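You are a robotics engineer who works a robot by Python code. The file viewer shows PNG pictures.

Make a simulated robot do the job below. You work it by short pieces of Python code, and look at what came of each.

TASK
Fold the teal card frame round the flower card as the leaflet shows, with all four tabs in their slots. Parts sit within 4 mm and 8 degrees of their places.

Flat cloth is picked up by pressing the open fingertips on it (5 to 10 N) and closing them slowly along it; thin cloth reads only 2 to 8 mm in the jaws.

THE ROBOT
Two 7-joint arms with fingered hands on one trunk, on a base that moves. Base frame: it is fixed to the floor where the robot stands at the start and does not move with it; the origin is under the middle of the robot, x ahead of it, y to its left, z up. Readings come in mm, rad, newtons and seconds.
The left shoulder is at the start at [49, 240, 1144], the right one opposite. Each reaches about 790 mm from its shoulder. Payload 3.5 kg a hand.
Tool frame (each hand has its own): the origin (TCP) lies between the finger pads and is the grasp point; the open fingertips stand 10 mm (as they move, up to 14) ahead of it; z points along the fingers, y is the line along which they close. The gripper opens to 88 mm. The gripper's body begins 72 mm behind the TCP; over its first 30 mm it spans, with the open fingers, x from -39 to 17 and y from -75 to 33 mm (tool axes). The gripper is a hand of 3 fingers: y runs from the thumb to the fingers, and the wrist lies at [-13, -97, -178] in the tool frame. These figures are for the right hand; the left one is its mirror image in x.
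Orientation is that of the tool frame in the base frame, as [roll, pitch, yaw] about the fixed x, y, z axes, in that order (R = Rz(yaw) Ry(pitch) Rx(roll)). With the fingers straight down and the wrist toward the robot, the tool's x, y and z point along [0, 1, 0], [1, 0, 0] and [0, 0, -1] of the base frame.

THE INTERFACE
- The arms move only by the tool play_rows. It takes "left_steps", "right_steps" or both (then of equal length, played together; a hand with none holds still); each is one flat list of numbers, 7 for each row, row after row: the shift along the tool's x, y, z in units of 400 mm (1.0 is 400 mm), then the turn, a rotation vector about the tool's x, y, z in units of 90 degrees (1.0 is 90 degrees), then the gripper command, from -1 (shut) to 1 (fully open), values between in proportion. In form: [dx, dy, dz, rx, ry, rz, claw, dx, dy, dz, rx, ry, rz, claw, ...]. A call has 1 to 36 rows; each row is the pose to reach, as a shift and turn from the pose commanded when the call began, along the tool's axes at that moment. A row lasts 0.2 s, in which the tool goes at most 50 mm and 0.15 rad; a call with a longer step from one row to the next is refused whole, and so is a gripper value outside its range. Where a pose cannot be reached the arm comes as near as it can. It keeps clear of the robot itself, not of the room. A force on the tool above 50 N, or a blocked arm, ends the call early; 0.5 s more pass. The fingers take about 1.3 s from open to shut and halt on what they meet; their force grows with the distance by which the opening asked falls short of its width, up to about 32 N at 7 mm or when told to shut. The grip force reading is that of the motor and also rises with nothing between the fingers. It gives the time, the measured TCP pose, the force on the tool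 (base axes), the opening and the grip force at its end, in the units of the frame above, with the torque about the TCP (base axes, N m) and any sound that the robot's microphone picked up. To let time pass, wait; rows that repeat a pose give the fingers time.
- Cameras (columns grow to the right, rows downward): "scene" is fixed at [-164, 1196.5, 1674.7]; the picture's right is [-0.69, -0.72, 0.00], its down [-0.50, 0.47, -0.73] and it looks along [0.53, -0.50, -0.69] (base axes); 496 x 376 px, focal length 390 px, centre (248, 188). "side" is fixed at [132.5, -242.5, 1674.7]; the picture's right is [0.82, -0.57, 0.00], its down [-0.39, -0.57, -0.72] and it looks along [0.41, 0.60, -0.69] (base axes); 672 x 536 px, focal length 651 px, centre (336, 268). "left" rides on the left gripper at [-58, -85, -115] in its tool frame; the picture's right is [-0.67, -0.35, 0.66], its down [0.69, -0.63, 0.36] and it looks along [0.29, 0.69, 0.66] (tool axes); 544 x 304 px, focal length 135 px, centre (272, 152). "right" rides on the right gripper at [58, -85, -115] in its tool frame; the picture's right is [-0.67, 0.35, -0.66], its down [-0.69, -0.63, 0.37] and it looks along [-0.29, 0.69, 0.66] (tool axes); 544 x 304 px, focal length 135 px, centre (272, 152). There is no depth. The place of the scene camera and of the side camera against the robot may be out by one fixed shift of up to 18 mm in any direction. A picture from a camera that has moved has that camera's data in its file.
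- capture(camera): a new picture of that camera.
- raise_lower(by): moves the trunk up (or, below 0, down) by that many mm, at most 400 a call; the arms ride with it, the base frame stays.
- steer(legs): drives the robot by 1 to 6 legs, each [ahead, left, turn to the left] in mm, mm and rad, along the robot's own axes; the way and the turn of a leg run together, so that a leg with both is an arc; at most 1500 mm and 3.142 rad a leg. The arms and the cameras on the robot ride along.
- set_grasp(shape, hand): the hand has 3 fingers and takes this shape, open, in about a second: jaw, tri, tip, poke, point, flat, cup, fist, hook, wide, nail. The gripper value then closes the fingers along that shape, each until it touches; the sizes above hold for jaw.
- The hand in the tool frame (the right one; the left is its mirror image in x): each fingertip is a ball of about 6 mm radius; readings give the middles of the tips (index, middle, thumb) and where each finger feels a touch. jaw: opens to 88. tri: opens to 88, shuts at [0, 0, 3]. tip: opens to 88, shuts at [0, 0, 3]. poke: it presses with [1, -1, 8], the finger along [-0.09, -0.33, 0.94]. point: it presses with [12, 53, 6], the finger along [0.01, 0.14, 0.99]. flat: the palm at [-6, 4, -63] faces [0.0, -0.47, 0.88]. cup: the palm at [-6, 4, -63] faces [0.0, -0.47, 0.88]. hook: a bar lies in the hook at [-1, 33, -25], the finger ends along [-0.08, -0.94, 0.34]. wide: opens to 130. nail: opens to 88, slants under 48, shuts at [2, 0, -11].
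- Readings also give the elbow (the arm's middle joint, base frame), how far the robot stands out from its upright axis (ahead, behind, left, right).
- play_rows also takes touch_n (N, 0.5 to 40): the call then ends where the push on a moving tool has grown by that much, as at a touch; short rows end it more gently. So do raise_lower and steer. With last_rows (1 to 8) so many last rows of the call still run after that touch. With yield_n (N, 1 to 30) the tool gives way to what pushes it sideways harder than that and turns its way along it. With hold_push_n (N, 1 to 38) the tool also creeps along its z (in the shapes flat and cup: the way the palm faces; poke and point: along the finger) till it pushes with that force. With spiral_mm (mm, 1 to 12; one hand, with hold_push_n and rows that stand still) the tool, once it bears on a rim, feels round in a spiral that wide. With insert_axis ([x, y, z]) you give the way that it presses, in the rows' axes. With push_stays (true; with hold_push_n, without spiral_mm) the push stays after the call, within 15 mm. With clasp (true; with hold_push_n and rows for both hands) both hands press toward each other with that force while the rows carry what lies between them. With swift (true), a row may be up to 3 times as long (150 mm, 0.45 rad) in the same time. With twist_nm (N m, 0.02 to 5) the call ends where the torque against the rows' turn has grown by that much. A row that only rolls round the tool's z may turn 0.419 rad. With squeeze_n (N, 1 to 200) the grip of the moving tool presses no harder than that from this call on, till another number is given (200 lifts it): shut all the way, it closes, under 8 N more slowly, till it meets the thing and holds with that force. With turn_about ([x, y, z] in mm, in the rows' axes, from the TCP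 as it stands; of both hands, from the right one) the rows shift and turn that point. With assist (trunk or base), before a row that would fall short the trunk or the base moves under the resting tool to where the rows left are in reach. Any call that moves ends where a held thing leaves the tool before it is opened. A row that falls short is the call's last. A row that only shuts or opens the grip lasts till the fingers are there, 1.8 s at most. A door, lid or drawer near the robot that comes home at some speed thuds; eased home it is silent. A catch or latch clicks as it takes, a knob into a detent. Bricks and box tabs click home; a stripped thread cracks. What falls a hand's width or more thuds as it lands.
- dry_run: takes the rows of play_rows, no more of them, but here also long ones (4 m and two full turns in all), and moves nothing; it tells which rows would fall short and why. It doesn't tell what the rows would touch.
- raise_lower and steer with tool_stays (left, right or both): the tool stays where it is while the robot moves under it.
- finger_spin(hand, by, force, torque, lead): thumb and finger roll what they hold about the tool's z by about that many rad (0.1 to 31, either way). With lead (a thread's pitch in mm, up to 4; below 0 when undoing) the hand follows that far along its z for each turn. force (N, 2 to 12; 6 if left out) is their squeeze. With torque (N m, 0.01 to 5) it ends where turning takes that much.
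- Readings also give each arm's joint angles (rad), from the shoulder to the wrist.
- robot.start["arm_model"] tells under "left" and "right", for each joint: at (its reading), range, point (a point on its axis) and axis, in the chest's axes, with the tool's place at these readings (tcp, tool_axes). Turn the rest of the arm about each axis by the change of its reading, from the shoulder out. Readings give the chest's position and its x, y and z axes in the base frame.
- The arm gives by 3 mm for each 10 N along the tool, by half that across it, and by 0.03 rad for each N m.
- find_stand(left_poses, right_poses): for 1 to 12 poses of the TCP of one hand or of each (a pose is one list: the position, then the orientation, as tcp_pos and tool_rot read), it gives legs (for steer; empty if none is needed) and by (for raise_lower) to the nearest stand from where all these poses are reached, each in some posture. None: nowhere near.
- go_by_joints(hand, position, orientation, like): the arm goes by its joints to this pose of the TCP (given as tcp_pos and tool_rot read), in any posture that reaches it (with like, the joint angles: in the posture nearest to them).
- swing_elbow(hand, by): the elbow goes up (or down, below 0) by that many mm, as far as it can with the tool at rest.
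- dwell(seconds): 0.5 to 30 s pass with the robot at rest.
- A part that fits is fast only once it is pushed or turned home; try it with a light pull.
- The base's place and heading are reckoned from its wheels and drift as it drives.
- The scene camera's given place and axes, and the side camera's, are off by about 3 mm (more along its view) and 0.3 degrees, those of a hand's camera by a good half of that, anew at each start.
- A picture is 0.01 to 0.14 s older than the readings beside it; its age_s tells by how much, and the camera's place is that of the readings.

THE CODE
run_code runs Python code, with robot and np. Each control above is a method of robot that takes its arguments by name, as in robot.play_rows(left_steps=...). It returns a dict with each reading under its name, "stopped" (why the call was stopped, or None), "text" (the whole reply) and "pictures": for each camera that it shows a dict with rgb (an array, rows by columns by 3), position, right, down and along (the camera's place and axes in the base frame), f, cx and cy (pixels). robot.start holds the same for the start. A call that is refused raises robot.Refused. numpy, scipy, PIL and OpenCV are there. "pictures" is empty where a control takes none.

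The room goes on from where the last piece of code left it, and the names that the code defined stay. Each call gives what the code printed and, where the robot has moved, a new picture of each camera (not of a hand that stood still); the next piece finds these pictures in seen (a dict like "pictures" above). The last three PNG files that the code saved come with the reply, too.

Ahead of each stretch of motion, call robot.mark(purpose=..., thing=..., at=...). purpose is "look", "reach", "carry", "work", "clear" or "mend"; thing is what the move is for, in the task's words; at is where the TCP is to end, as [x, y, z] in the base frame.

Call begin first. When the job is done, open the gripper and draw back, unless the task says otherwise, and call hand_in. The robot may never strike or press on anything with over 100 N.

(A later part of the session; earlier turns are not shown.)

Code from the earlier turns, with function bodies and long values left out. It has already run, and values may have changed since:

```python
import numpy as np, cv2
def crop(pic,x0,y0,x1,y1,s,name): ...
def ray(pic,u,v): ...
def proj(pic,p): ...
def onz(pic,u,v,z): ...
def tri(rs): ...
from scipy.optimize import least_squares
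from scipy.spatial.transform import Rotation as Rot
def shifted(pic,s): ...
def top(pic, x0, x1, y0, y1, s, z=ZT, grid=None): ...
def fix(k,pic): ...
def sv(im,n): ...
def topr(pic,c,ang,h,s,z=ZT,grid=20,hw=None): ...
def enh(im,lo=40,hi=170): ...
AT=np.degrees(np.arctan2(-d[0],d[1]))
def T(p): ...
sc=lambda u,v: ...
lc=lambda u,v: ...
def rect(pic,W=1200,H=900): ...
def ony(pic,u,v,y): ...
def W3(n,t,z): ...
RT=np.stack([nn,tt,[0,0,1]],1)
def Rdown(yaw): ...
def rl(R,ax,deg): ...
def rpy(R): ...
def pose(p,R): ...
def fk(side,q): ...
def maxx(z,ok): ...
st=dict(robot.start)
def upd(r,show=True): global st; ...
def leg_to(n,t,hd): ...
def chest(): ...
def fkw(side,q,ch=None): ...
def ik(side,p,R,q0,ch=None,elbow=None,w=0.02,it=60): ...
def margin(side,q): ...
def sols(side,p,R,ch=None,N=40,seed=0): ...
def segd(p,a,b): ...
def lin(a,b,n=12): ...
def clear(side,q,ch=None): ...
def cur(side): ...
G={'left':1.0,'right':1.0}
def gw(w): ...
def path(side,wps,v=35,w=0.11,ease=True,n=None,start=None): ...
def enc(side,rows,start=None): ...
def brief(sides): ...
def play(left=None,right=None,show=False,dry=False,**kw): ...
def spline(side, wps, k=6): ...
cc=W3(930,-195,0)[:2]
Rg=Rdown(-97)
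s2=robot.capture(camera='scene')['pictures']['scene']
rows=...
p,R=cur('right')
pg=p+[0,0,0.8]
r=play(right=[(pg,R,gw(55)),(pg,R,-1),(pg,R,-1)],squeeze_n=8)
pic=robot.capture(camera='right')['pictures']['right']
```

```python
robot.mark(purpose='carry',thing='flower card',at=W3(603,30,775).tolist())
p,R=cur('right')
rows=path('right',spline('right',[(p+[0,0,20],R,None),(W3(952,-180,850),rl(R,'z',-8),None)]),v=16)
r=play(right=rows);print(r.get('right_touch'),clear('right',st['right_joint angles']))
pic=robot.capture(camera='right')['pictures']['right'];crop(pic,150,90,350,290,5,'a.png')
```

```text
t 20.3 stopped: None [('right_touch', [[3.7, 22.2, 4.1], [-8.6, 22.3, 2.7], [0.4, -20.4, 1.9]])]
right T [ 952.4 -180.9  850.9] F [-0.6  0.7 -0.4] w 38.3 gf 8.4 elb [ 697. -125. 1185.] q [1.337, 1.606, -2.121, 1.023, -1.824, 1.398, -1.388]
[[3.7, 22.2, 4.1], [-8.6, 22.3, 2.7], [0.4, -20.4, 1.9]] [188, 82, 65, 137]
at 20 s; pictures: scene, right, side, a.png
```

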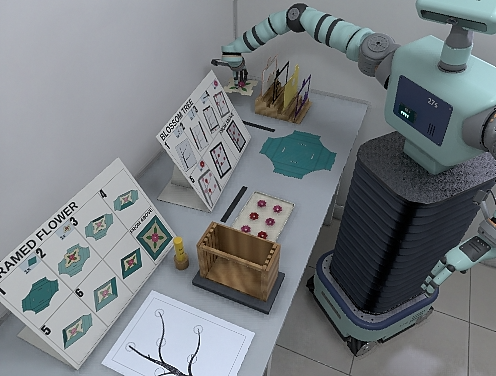

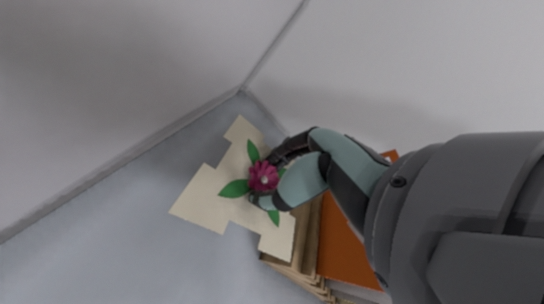

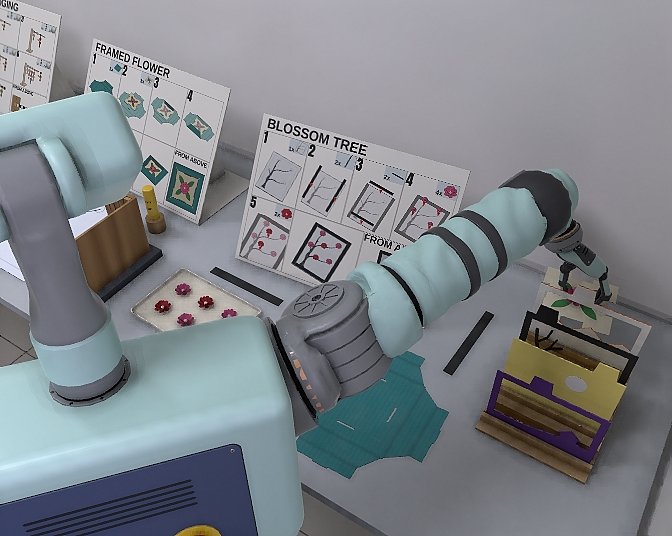

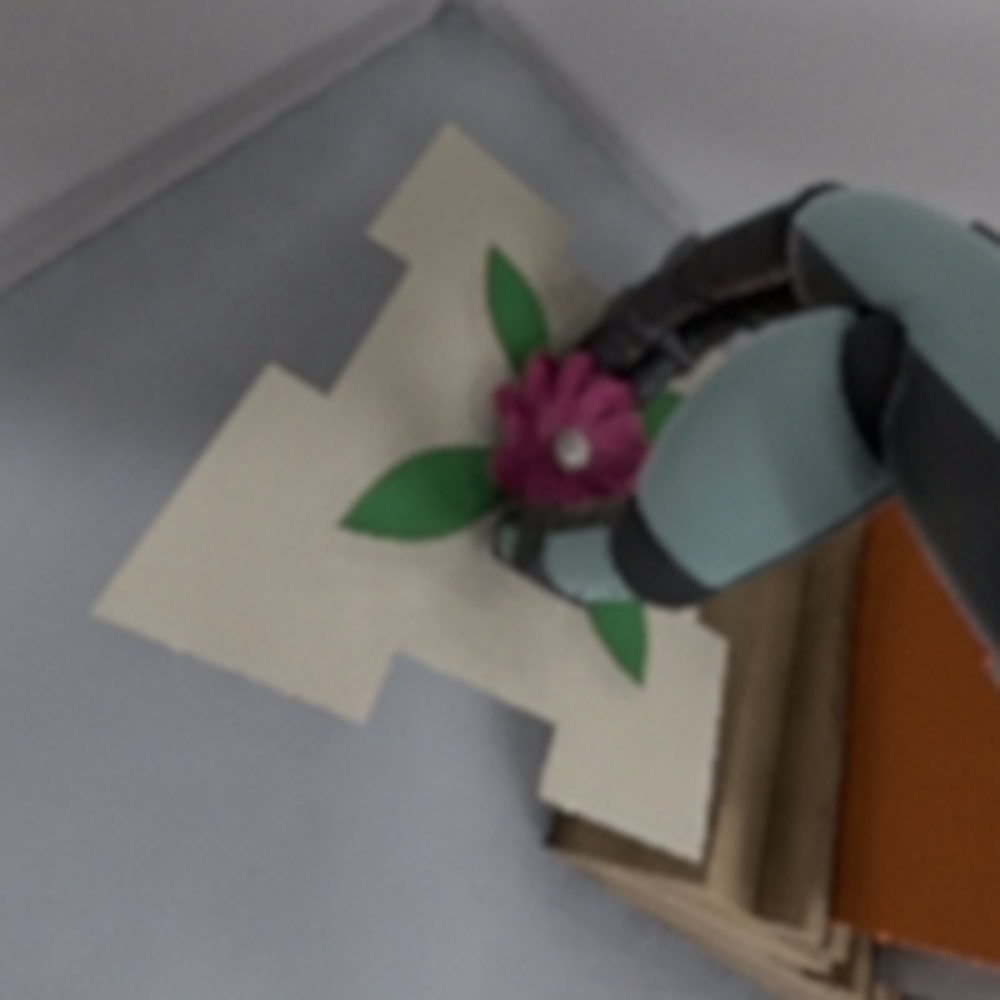

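```python
def simulate(side,rows,q=None,ch=None):
    q=np.array(st[side+'_joint angles'] if q is None else q);out=[]
    for p,R,g in rows:
        q,e=ik(side,p,R,q,ch);out.append((q,e))
    return out
for yawf in (-97,-7):
    Rf_=Rdown(yawf)
    mid=lambda u:Rdown(-89+(yawf+89)*u)
    rows=path('right',spline('right',[(W3(950,-160,1030),mid(.15),None),(W3(760,-30,1020),mid(.6),None),(W3(615,40,920),Rf_,None),(W3(604,45,850),Rf_,None)]),v=32,w=.1)
    print(yawf,len(rows));play(right=rows+[(W3(604,45,810),Rf_,-1),(W3(604,45,772),Rf_,-1)],dry=True)
    sm=simulate('right',rows)
    for (q,e),rw in list(zip(sm,rows))[::3]+[(sm[-1],rows[-1])]: print(T(rw[0]).round(),round(e,1),q,T(fkw('right',q)[2][3]).round(),clear('right',q))
```

```text
-97 22
every row is in reach
right fingertips at the last pose, as now bent (base frame): [[551.0, 254.0, 767.0], [537.0, 250.0, 768.0], [532.0, 301.0, 769.0]]
[ 952. -180.  862.] 0.0 [ 1.38  1.62 -2.13  1.03 -1.85  1.44 -1.4 ] [ 697. -128. 1190.] [194, 82, 66, 134]
[ 951. -170.  945.] 0.0 [ 1.67  1.75 -2.15  1.12 -2.1   1.73 -1.56] [ 681. -150. 1226.] [229, 105, 81, 129]
[ 913. -136. 1017.] 0.0 [ 1.99  1.9  -2.12  1.36 -2.52  2.21 -1.71] [ 658. -184. 1242.] [251, 145, 113, 127]
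[ 837.  -83. 1024.] 0.0 [ 2.06  1.98 -2.06  1.74 -2.74  2.58 -1.65] [ 645. -204. 1238.] [253, 164, 127, 111]
[ 760.  -34. 1007.] 0.0 [ 2.11  1.96 -2.09  2.04 -2.62  2.63 -1.32] [ 649. -198. 1241.] [253, 199, 155, 136]
[686.   6. 969.] 0.0 [ 2.07  1.82 -2.15  2.26 -2.23  2.31 -0.71] [ 667. -164. 1251.] [256, 241, 177, 184]
[621.  37. 910.] 0.0 [ 1.85  1.57 -2.09  2.37 -1.98  1.92 -0.16] [ 695.  -94. 1244.] [252, 254, 185, 212]
[604.  45. 850.] 0.0 [ 1.66  1.41 -2.08  2.32 -1.99  1.71  0.05] [ 709.  -52. 1211.] [234, 234, 178, 199]
[604.  45. 850.] 0.0 [ 1.66  1.41 -2.08  2.32 -1.99  1.71  0.05] [ 709.  -52. 1211.] [234, 234, 178, 199]
-7 22
right hand would fall short: row 15, 16, 17, 18, 19, 20, 21, 22, 23, 24 (row 15: joint 4, 5 at its end (1 is at the shoulder); short by 22.0 mm and 0.07 rad; another posture of the arm reaches the last pose; with assist the robot looks for a place from which the rows are in reach)
right fingertips at the last pose, as now bent (base frame): [[561.0, 291.0, 767.0], [566.0, 276.0, 768.0], [515.0, 271.0, 769.0]]
[ 952. -180.  862.] 0.0 [ 1.38  1.62 -2.13  1.04 -1.86  1.43 -1.4 ] [ 696. -129. 1191.] [194, 82, 66, 132]
[ 951. -170.  945.] 0.0 [ 1.68  1.8  -2.14  1.2  -2.16  1.67 -1.58] [ 674. -164. 1229.] [233, 108, 79, 119]
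[ 913. -136. 1017.] 0.0 [ 1.93  2.03 -2.01  1.55 -2.58  2.04 -1.85] [ 637. -215. 1235.] [253, 160, 108, 115]
[ 837.  -83. 1024.] 0.0 [ 1.95  2.18 -1.9   2.01 -2.73  2.18 -1.9 ] [ 609. -247. 1227.] [259, 205, 123, 140]
[ 760.  -34. 1007.] 0.0 [ 1.96  2.23 -1.9   2.38 -2.76  2.18 -1.83] [ 600. -257. 1222.] [259, 240, 147, 216]
[686.   6. 969.] 77.4 [ 1.93  2.19 -2.02  2.48 -2.83  2.07 -1.66] [ 607. -251. 1223.] [257, 231, 134, 227]
[621.  37. 910.] 152.2 [ 0.66  1.95 -0.98  2.48 -2.83  1.94 -1.27] [ 651. -196. 1237.] [249, 212, 117, 211]
[604.  45. 850.] 106.6 [ 1.97  1.21 -2.54  2.48 -2.83  1.73 -0.51] [ 697.    7. 1255.] [280, 257, 188, 265]
[604.  45. 850.] 106.6 [ 1.97  1.21 -2.54  2.48 -2.83  1.73 -0.51] [ 697.    7. 1255.] [280, 257, 188, 265]
at 20 s; pictures: scene, side
```

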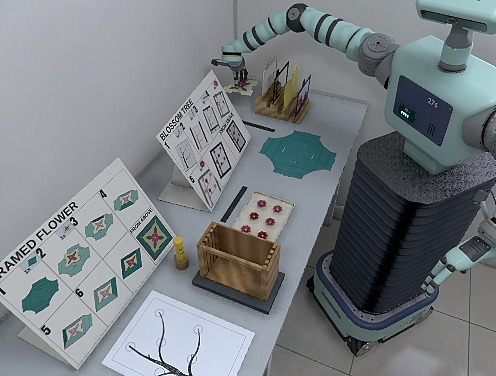

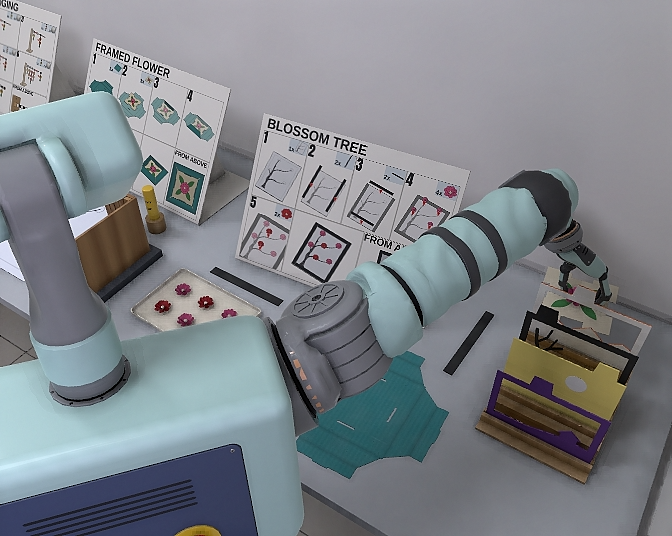

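```python
Rf_=Rdown(-95)
rows=path('right',spline('right',[(W3(950,-160,1030),Rdown(-90),None),(W3(760,-30,1020),Rdown(-93),None),(W3(612,42,910),Rf_,None),(W3(601,45,825),Rf_,None)]),v=30,w=.1)
r=play(right=rows);print(r.get('right_touch'))
pic=robot.capture(camera='right')['pictures']['right'];crop(pic,110,50,400,304,4,'a.png')
sv(topr(pic,W3(602,45,0)[:2],AT+3,170,3,z=758),'b.png')
```

```text
t 25.5 stopped: None [('right_touch', [[2.9, 22.2, 2.6], [-7.9, 22.9, 2.0], [-0.3, -20.3, 1.6]])]
right T [598.2  45.9 823.6] F [-0.  -0.5 -0.9] w 37.9 gf 8.0 elb [ 715.  -48. 1185.] q [1.491, 1.372, -1.97, 2.299, -2.091, 1.728, 0.058]
[[2.9, 22.2, 2.6], [-7.9, 22.9, 2.0], [-0.3, -20.3, 1.6]]
at 25 s; pictures: scene, right, side, a.png, b.png
```

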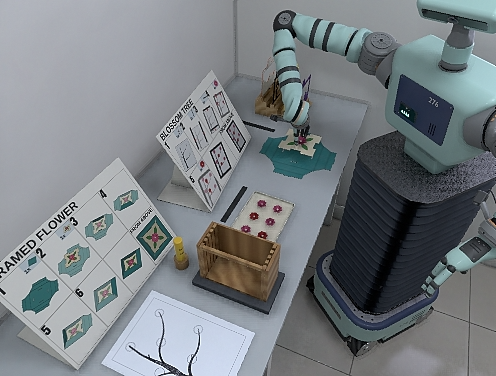

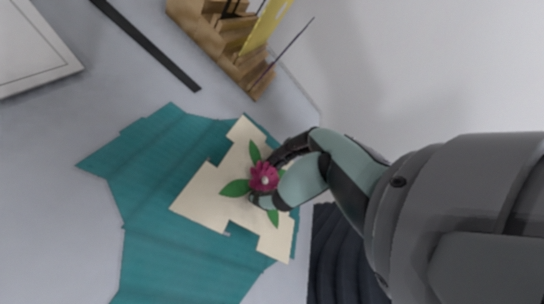

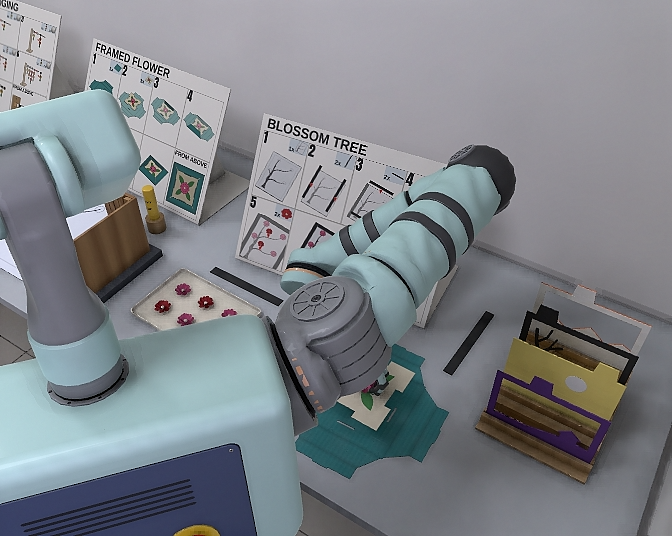

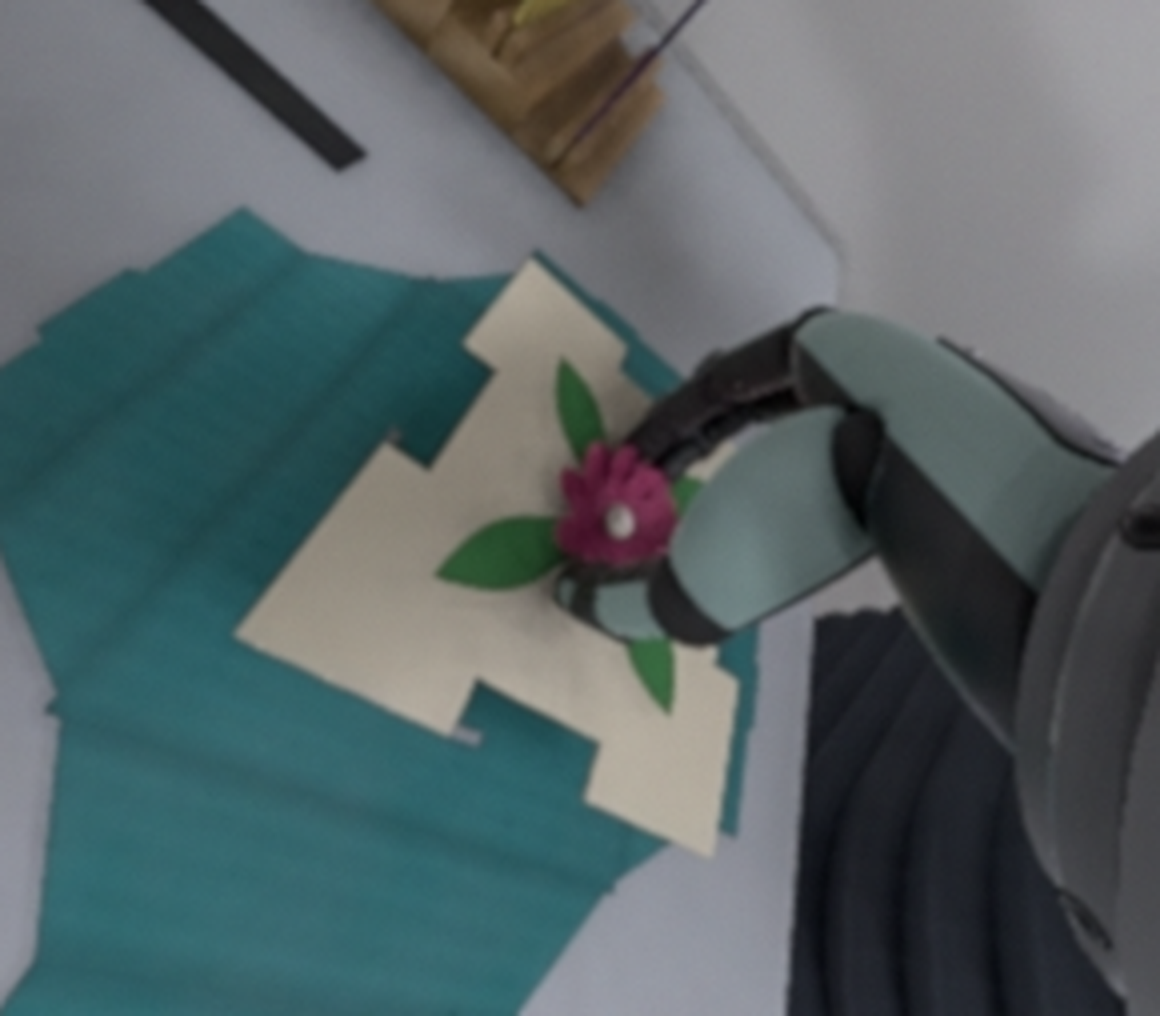

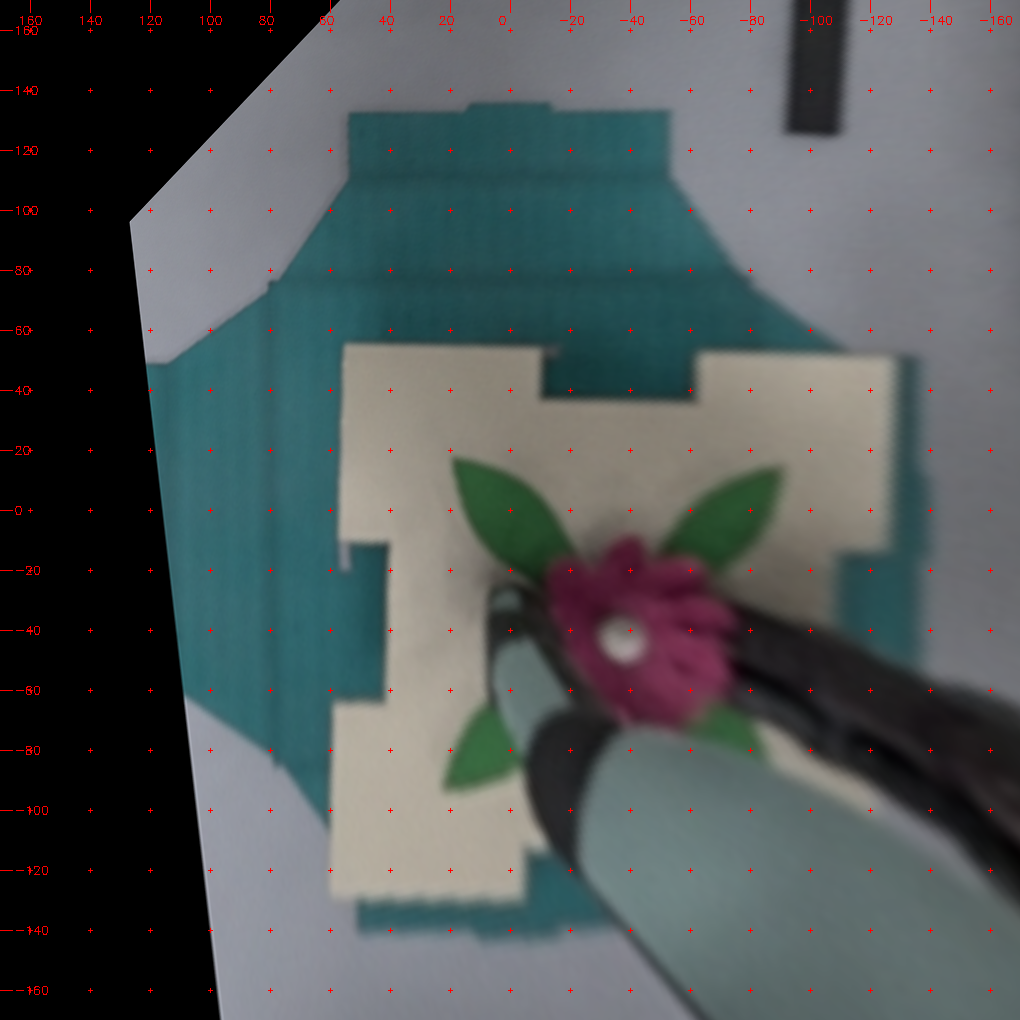

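```python
from scipy.ndimage import map_coordinates, gaussian_filter
def rot4(pl):
    out=[]
    for k in range(4):
        c,s=np.cos(k*np.pi/2),np.sin(k*np.pi/2); out+= [((a[0]*c-a[1]*s,a[0]*s+a[1]*c),(b[0]*c-b[1]*s,b[0]*s+b[1]*c)) for a,b in pl]
    return out
def chain(v): return list(zip(v[:-1],v[1:]))
def frame_segs(E=137,Tb=139.7,c2=115,c1=80.5,w=53.7,w1=77.7):   # CCW, outward normal on the right
    return rot4(chain([(c1,-w1),(c2,-w),(E,-w),(E,-14.5)])+[((Tb,-13),(Tb,13))]+chain([(E,14.5),(E,w),(c2,w),(c1,w1)]))
def card_segs(h=64,nw=18.3,nd=52):
    return rot4(chain([(h,-h),(h,-nw),(nd,-nw),(nd,nw),(h,nw),(h,h)]))
def samples(segs,step=3,end=2.5):
    Pn=[];Nn=[];I=[]
    for i,(a,b) in enumerate(segs):
        a=np.array(a);b=np.array(b);l=np.linalg.norm(b-a);d=(b-a)/l
        for u in np.arange(end,l-end+1e-6,step): Pn.append(a+d*u);Nn.append([d[1],-d[0]]);I.append(i)
    return np.array(Pn),np.array(Nn),np.array(I)
def place(Pn,x,dz=0):
    c,s=np.cos(np.radians(x[2])),np.sin(np.radians(x[2]))
    return (np.c_[x[0]+Pn[:,0]*c-Pn[:,1]*s,x[1]+Pn[:,0]*s+Pn[:,1]*c,np.full(len(Pn),x[3]+dz)])@RT.T
def samp(im,uv): return map_coordinates(im,[uv[...,1]-.5,uv[...,0]-.5],order=1,cval=np.nan)
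def teal(rgb): r=rgb.astype(float); return ((r[...,1]+r[...,2])/2-r[...,0])
def edges(pic,Pn,Nn,x,ch,inside,outside,rng=4):
    us=np.linspace(-rng-2.5,rng+2.5,41);obs=[];idx=[]
    UV=np.stack([proj(pic,place(Pn+Nn*u,x)) for u in us],1)
    pr=samp(ch,UV);rgbs=np.stack([samp(pic['rgb'][...,k].astype(float),UV) for k in range(3)],-1)
    for i in range(len(Pn)):
        if np.isnan(pr[i]).any():continue
        if not(inside(rgbs[i,:4].mean(0)) and outside(rgbs[i,-4:].mean(0))):continue
        a,b=pr[i,:4].mean(),pr[i,-4:].mean();f=(pr[i]-b)/(a-b)
        j=np.where((f[:-1]>=.5)&(f[1:]<.5))[0]
        if len(j)!=1:continue
        j=j[0];w=(f[j]-.5)/(f[j]-f[j+1]);obs.append(UV[i,j]*(1-w)+UV[i,j+1]*w);idx.append(i)
    return np.array(idx,int),np.array(obs)
def resid(pic,Pn,Nn,x,idx,obs):
    d=np.array(pic['along'])+np.outer((obs[:,0]-pic['cx'])/pic['f'],pic['right'])+np.outer((obs[:,1]-pic['cy'])/pic['f'],pic['down'])
    o=np.array(pic['position']);Q=(o+d*((x[3]-o[2])/d[:,2])[:,None])@RT
    c,s=np.cos(np.radians(x[2])),np.sin(np.radians(x[2]));q=Q[:,:2]-x[:2];q=np.c_[q[:,0]*c+q[:,1]*s,-q[:,0]*s+q[:,1]*c]
    return ((q-Pn[idx])*Nn[idx]).sum(1)
is_teal=lambda c:(c[1]+c[2])/2-c[0]>18 and c[0]<0.68*c[1]
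is_grey=lambda c:abs(c[0]-c[1])<14 and c[2]>=c[0]+2 and c[0]>70
is_cream=lambda c:c[0]>c[2]+8 and c[0]>85 and abs(c[0]-c[1])<22
def fit(pic,kind,x0,fixz=False,segs=None,rng=4,draw=None,verb=True):
    segs=segs or (frame_segs() if kind=='frame' else card_segs());Pn,Nn,I=samples(segs);x=np.array(x0,float)
    ch=pic['rgb'][...,0].astype(float)
    ins,outs=(is_teal,is_grey) if kind=='frame' else (is_cream,is_teal)
    for it in range(3):
        idx,obs=edges(pic,Pn,Nn,x,ch,ins,outs,rng if it==0 else 1.5)
        if fixz: x[:3]=least_squares(lambda y:resid(pic,Pn,Nn,np.r_[y,x[3]],idx,obs),x[:3],loss='soft_l1',f_scale=.4).x
        else: x=least_squares(lambda y:resid(pic,Pn,Nn,y,idx,obs),x,loss='soft_l1',f_scale=.4).x
    rs=resid(pic,Pn,Nn,x,idx,obs)
    print(kind,x,'n',len(idx),'rms',rs.std().round(2))
    if verb:print('  ',{int(i):round(float(rs[I[idx]==i].mean()),1) for i in np.unique(I[idx])})
    return x
pic=robot.capture(camera='right')['pictures']['right']
xf=fit(pic,'frame',[598,45,3,758]);xf2=fit(pic,'frame',[598,45,3,758],fixz=True)
p,R=cur('right');xc=fit(pic,'card',[598,45,2.5,p[2]-10.2],fixz=True);xc2=fit(pic,'card',xc)
```

```text
frame [598.23  44.     3.45 757.55] n 150 rms 0.21
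   {0: 0.3, 1: 0.2, 2: -0.2, 3: 0.1, 4: -0.0, 5: 0.1, 6: 0.0, 7: -0.1, 8: -0.1, 13: 0.3, 14: -0.0, 15: -0.8, 16: 0.0, 17: -0.0, 18: -0.3, 23: -0.3, 24: -0.2, 27: 0.2}
frame [598.26  43.94   3.52 758.  ] n 138 rms 0.19
   {0: 0.0, 1: -0.0, 2: -0.4, 3: -0.1, 4: -0.1, 5: 0.0, 6: -0.0, 7: -0.0, 8: 0.1, 13: 0.1, 14: -0.1, 15: -0.5, 16: -0.3, 17: -0.3, 18: -0.5, 23: -0.6, 24: -0.4, 27: -0.1}
card [595.66  44.37   1.67 813.4 ] n 106 rms 0.29
   {0: 0.1, 1: 0.1, 2: 0.3, 3: 0.7, 4: 0.1, 5: -0.3, 6: 0.4, 7: 0.1, 8: -0.6, 9: 0.1, 10: 0.4, 11: -0.4, 12: 1.0, 17: -0.1, 18: -0.3, 19: -0.1}
card [595.74  44.47   1.66 813.71] n 104 rms 0.27
   {0: -0.0, 1: 0.2, 2: 0.2, 3: 0.6, 4: 0.0, 5: -0.3, 6: 0.4, 7: 0.1, 8: -0.5, 9: 0.0, 10: 0.2, 11: -0.4, 12: 0.7, 17: -0.3, 18: -0.3, 19: -0.3}
at 25 s; pictures: none, as the robot has not moved
```

```python
def Rz(d): return Rot.from_euler('z',d,degrees=True).as_matrix()
def align(xc,xf,z):
    p,R=cur('right');Q=Rz(xf[2]-xc[2]);c=W3(xc[0],xc[1],0);f=W3(xf[0],xf[1],0)
    pn=f+Q@(p*[1,1,0]-c);pn[2]=z;return pn,Q@R
pn,Rn=align(xc,xf2,778)
robot.mark(purpose='carry',thing='flower card',at=[pn[0],pn[1],769.0])
r=play(right=path('right',[(pn,Rn,None)],v=14))
pic=robot.capture(camera='right')['pictures']['right']
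xf=fit(pic,'frame',xf2);xf2=fit(pic,'frame',np.r_[xf[:3],757.7],fixz=True)
p,R=cur('right');xc=fit(pic,'card',[598.2,44,3.5,p[2]-10.1],fixz=True)
sv(topr(pic,W3(xf2[0],xf2[1],0)[:2],AT+xf2[2],150,3.4,z=757.7),'b.png')
```

```text
t 27.6 stopped: None [('right_touch', [[4.4, 21.5, 3.1], [-9.3, 21.9, 2.6], [0.0, -19.3, 2.3]])]
right T [603.7  44.1 780. ] F [-0.2 -1.3  0.3] w 37.1 gf 7.7 elb [ 713.  -34. 1157.] q [1.386, 1.281, -1.986, 2.196, -2.152, 1.648, 0.084]
frame [598.79  44.17   3.55 757.84] n 179 rms 0.24
   {0: 0.4, 1: 0.4, 2: -0.2, 3: 0.2, 4: 0.0, 5: 0.2, 6: -0.0, 7: -0.1, 13: 0.6, 14: 0.1, 15: -0.4, 16: 0.1, 17: 0.1, 18: -0.2, 19: -0.9, 23: -0.2, 24: -0.1, 25: -0.3, 26: -0.1, 27: 0.1}
frame [598.79  44.12   3.55 757.7 ] n 179 rms 0.25
   {0: 0.4, 1: 0.5, 2: -0.1, 3: 0.3, 4: 0.1, 5: 0.2, 6: 0.1, 7: -0.0, 13: 0.7, 14: 0.3, 15: -0.4, 16: 0.2, 17: 0.3, 18: -0.2, 19: -0.9, 23: -0.1, 24: 0.0, 25: -0.2, 26: -0.1, 27: 0.1}
card [601.26  44.08   3.06 769.9 ] n 105 rms 0.46
   {0: -0.3, 1: 1.2, 2: 0.1, 3: -0.3, 4: -0.5, 5: -0.3, 6: -0.2, 7: 0.0, 8: 0.9, 9: -0.2, 10: -1.3, 11: -0.6, 12: -0.9, 18: -0.5, 19: -0.7}
at 28 s; pictures: scene, right, side, b.png
```

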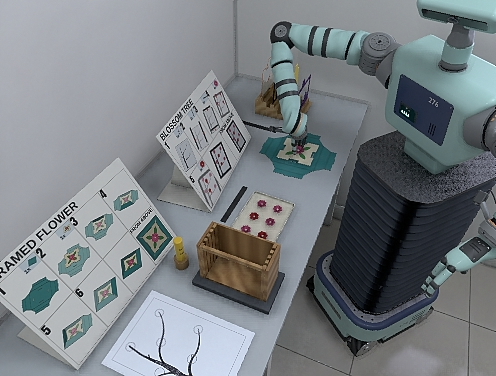

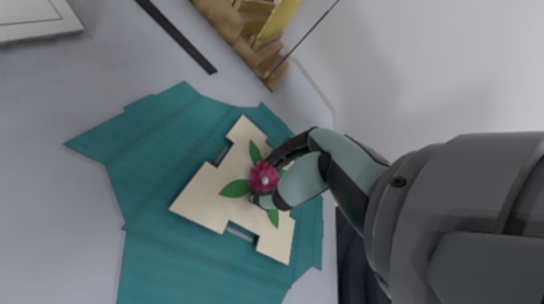

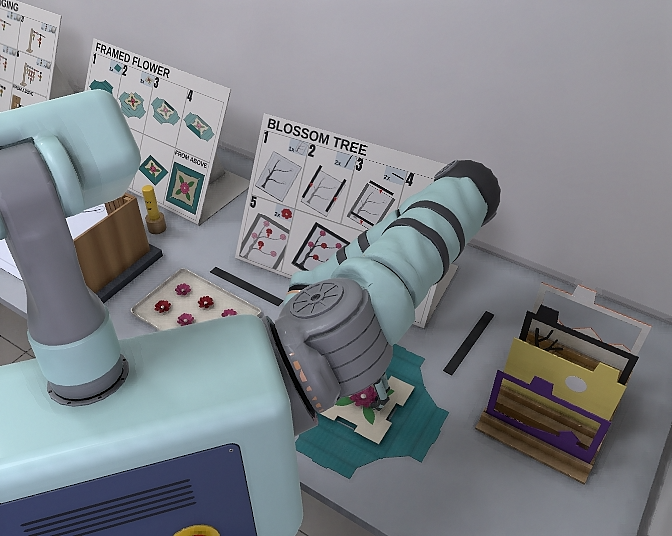

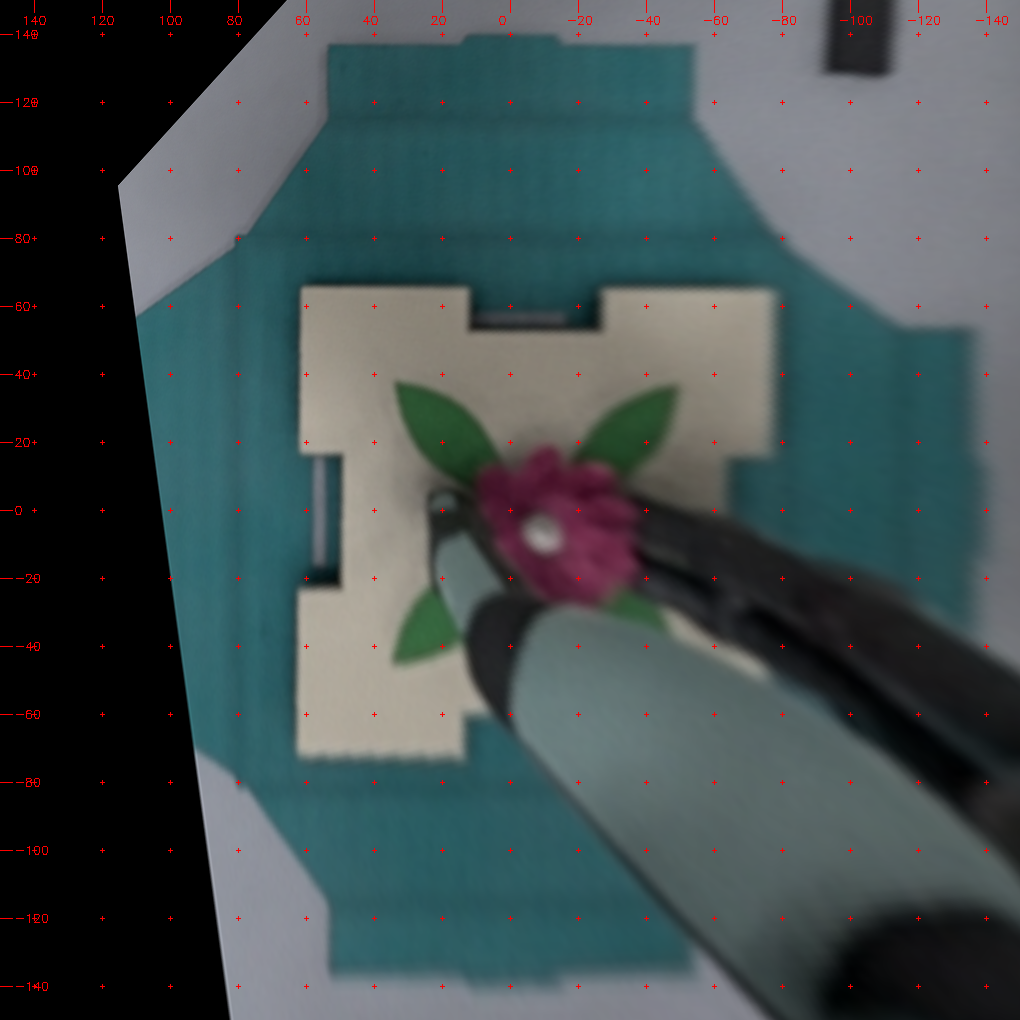

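```python
pn,Rn=align(xc,xf2,774)
rows=[((pn+cur('right')[0])/2,Rn,-1),(pn,Rn,-1)]+[(np.r_[pn[:2],z],Rn,-1) for z in np.arange(772.5,765,-1.)]
r=play(right=rows,touch_n=2.0)
pic=robot.capture(camera='right')['pictures']['right']
xf=fit(pic,'frame',xf2);xf2=fit(pic,'frame',np.r_[xf[:3],757.7],fixz=True)
p,R=cur('right');xc=fit(pic,'card',[598.8,44,3.5,759],fixz=True);fit(pic,'card',xc)
sv(topr(pic,W3(xf2[0],xf2[1],0)[:2],AT+xf2[2],100,5,z=758.3,grid=10),'b.png')
```

```text
t 28.9 stopped: stopped in row 4 (right hand): the force on the tool changed by as much as was asked; the commanded pose now lies on the row's line, as far along as the tool got [('right_touch', [[3.9, 20.9, 3.7], [-9.2, 22.1, 2.8], [0.4, -19.7, 2.6]])]
right T [600.7  45.2 773. ] F [ 0.5 -0.   0.7] w 37.1 gf 8.1 elb [ 713.  -29. 1148.] q [1.37, 1.258, -1.986, 2.185, -2.162, 1.641, 0.094]
frame [598.92  45.4    3.49 758.3 ] n 178 rms 0.27
   {0: 0.4, 1: 0.5, 2: -0.2, 3: 0.2, 4: 0.0, 5: 0.2, 6: -0.0, 7: -0.1, 13: 0.6, 14: 0.1, 15: -0.4, 16: 0.1, 17: 0.2, 18: -0.2, 19: -1.0, 23: -0.4, 24: -0.2, 25: -0.3, 26: -0.1, 27: 0.1}
frame [598.96  45.07   3.44 757.7 ] n 184 rms 0.39
   {0: 0.6, 1: 0.6, 2: 0.1, 3: 0.5, 4: 0.3, 5: 0.5, 6: 0.3, 7: 0.1, 13: 1.4, 14: 0.7, 15: -0.3, 16: 0.8, 17: 0.8, 18: 0.4, 19: 0.1, 23: -0.1, 24: 0.1, 25: 0.0, 26: -0.1, 27: 0.3}
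card [598.06  44.5    3.61 759.  ] n 65 rms 0.44
   {0: 0.1, 1: -1.1, 2: -0.3, 3: 0.7, 4: 0.0, 5: -0.0, 6: 0.7, 8: -2.0, 9: 0.2, 11: 0.6, 18: 0.7}
card [598.26  45.     3.63 762.06] n 103 rms 0.2
   {0: 0.0, 1: 0.5, 3: -0.2, 4: -0.0, 5: -0.1, 6: -0.4, 7: 0.1, 8: -0.1, 9: 0.0, 10: -0.0, 11: -0.3, 12: 0.6, 17: 0.6, 18: -0.2, 19: -0.0}
at 29 s; pictures: scene, right, side, b.png
```

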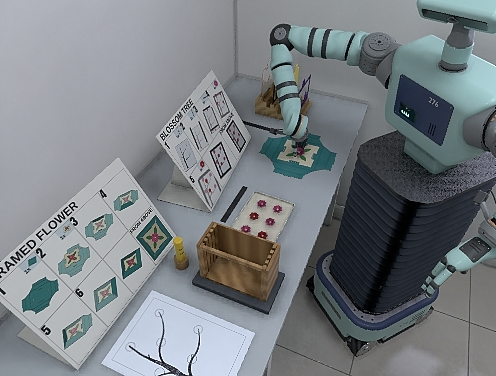

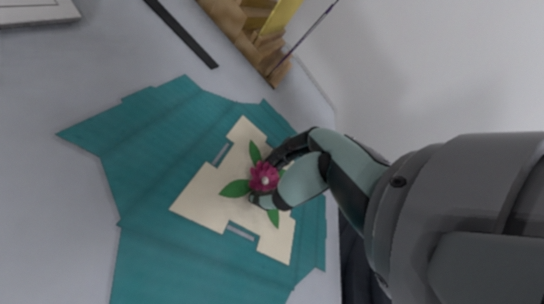

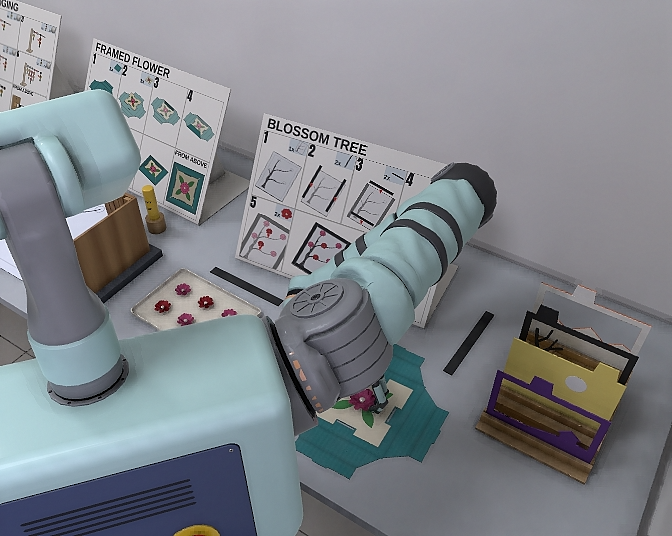

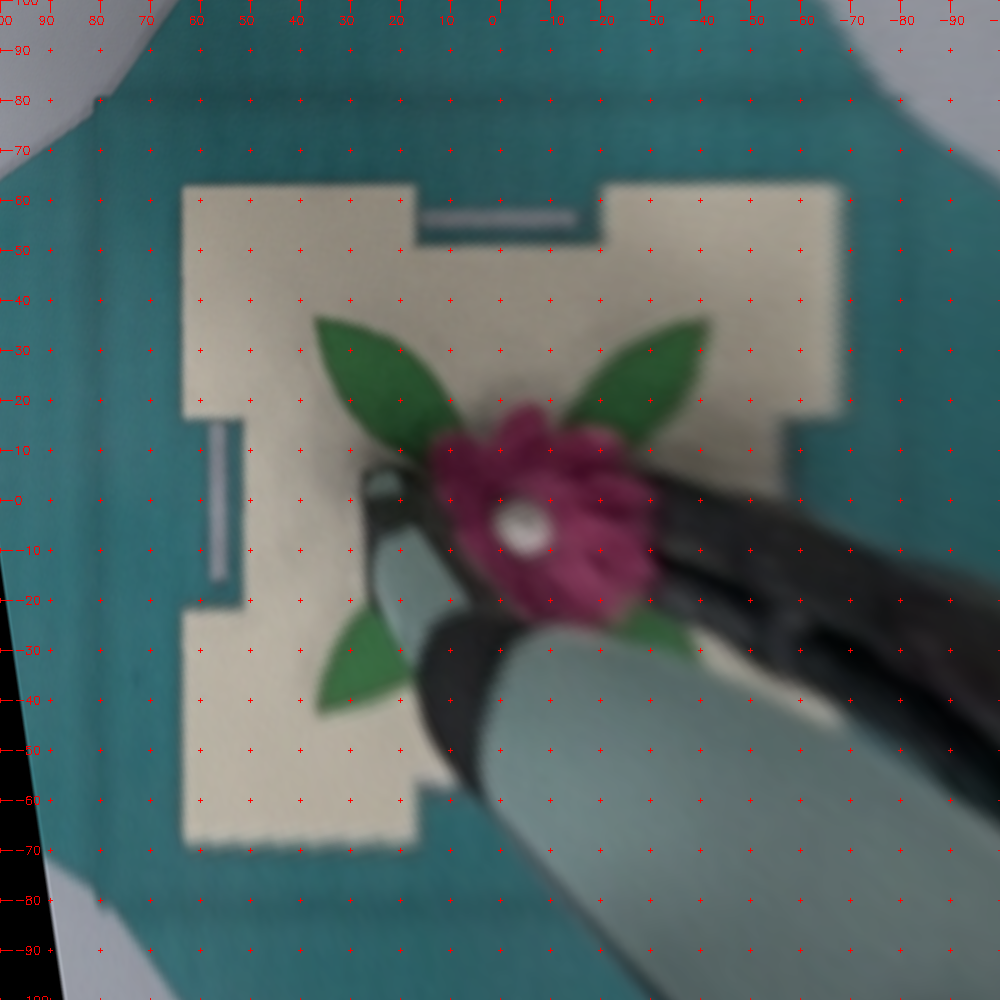

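```python
p,R=cur('right');pn=p+W3(0.6,0.3,0)
rows=[(np.r_[pn[:2],z],R,-1) for z in np.arange(772.4,765,-.8)]
r=play(right=rows,touch_n=3.5)
pic=robot.capture(camera='right')['pictures']['right']
xf=fit(pic,'frame',xf,verb=False);xc=fit(pic,'card',[598.8,45,3.5,760],verb=False)
sv(topr(pic,W3(xf[0],xf[1],0)[:2],AT+xf[2],100,5,z=xf[3],grid=10),'b.png')
```

```text
t 30.0 stopped: stopped in row 3 (right hand): the force on the tool changed by as much as was asked; the commanded pose now lies on the row's line, as far along as the tool got [('right_touch', [[4.3, 21.1, 3.5], [-8.8, 21.8, 3.3], [0.2, -20.6, 3.0]])]
right T [602.   45.6 772.5] F [-0.   0.4 -0.6] w 37.2 gf 8.0 elb [ 713.  -29. 1148.] q [1.37, 1.26, -1.986, 2.182, -2.161, 1.641, 0.091]
frame [598.76  44.56   3.57 758.39] n 179 rms 0.26
card [599.01  44.66   3.87 762.19] n 98 rms 0.17
at 30 s; pictures: scene, side, b.png
```

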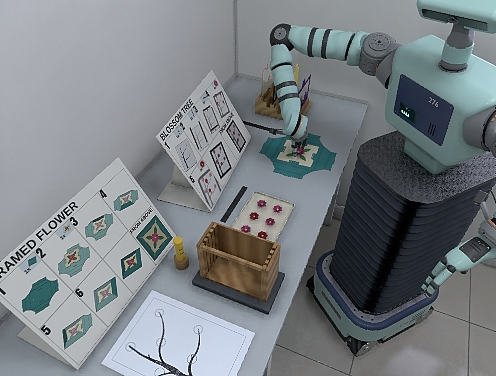

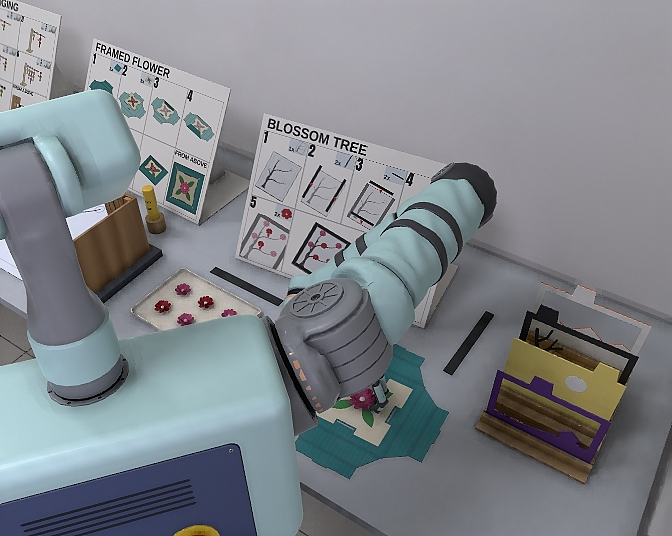

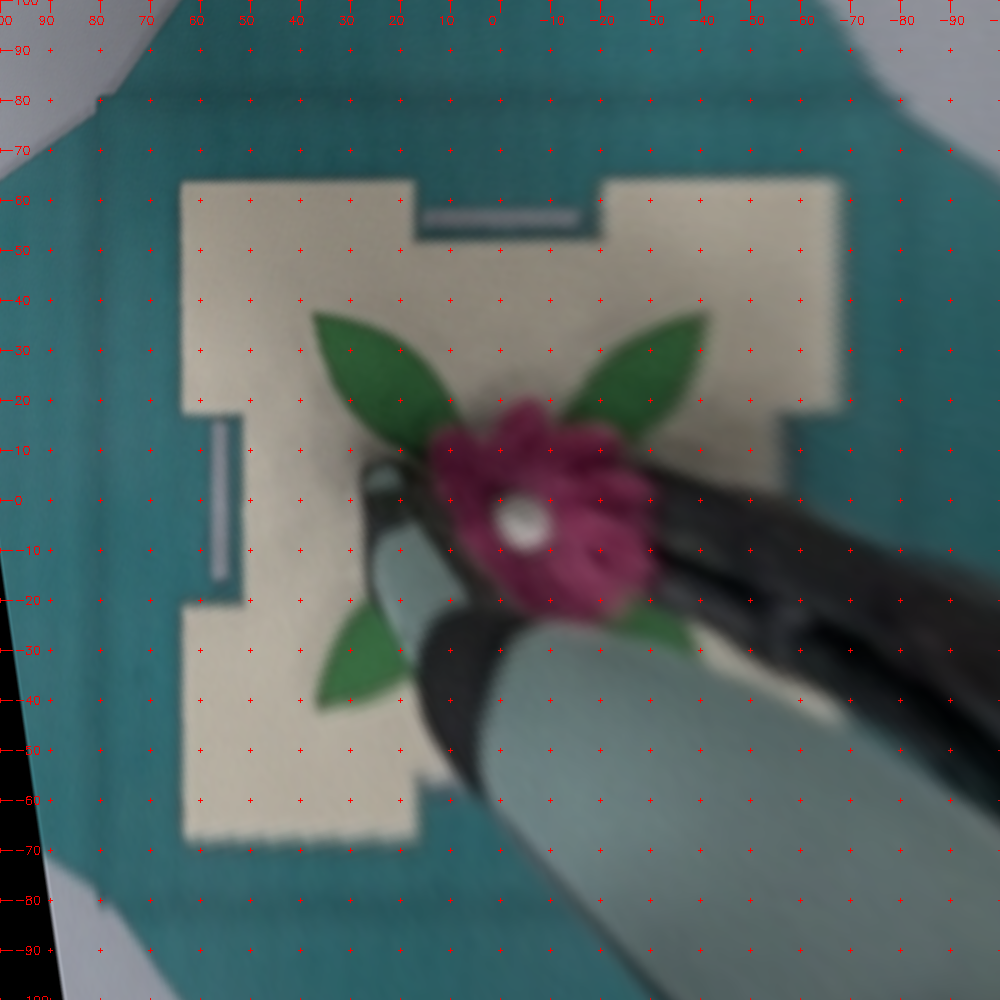

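```python
p,R=cur('right');pn=p+W3(0.9,0.7,0.2)
r=play(right=[(pn,R,-1),(pn,R,-1)])
robot.mark(purpose='clear',thing='flower card',at=(pn+[0,0,50]).tolist())
G['right']=gw(38);p,R=cur('right')
r=play(right=[(p,R,gw(46)),(p,R,gw(54))]+[(p+[0,0,d],R,gw(56)) for d in (5,15,30,42,48)])
pic=robot.capture(camera='right')['pictures']['right']
FS=frame_segs(E=134.5,Tb=137.1,c2=112.9,c1=79,w=52.7,w1=76.3)
xf=fit(pic,'frame',[600,46,3.5,760.7],segs=FS,verb=False);xc=fit(pic,'card',[600,46,3.5,762],verb=False)
sv(topr(pic,W3(xf[0],xf[1],0)[:2],AT+xf[2],100,5,z=xf[3],grid=10),'b.png')
```

```text
t 30.6 stopped: None [('right_touch', [[3.9, 20.9, 3.5], [-9.3, 21.4, 3.0], [-0.2, -21.1, 2.7]])]
right T [602.7  45.6 772.2] F [-0.8 -0.8  1.1] w 37.2 gf 7.8 elb [ 713.  -29. 1148.] q [1.372, 1.258, -1.986, 2.178, -2.159, 1.641, 0.087]
t 33.2 stopped: None []
right T [602.7  46.1 821.2] F [-0.3  0.4  0.2] w 55.3 gf 0.1 elb [ 708.  -45. 1183.] q [1.485, 1.36, -1.976, 2.288, -2.121, 1.738, 0.035]
frame [599.84  45.38   3.56 760.87] n 182 rms 0.23
card [599.55  44.54   4.26 762.45] n 106 rms 0.12
at 33 s; pictures: scene, right, side, b.png
```

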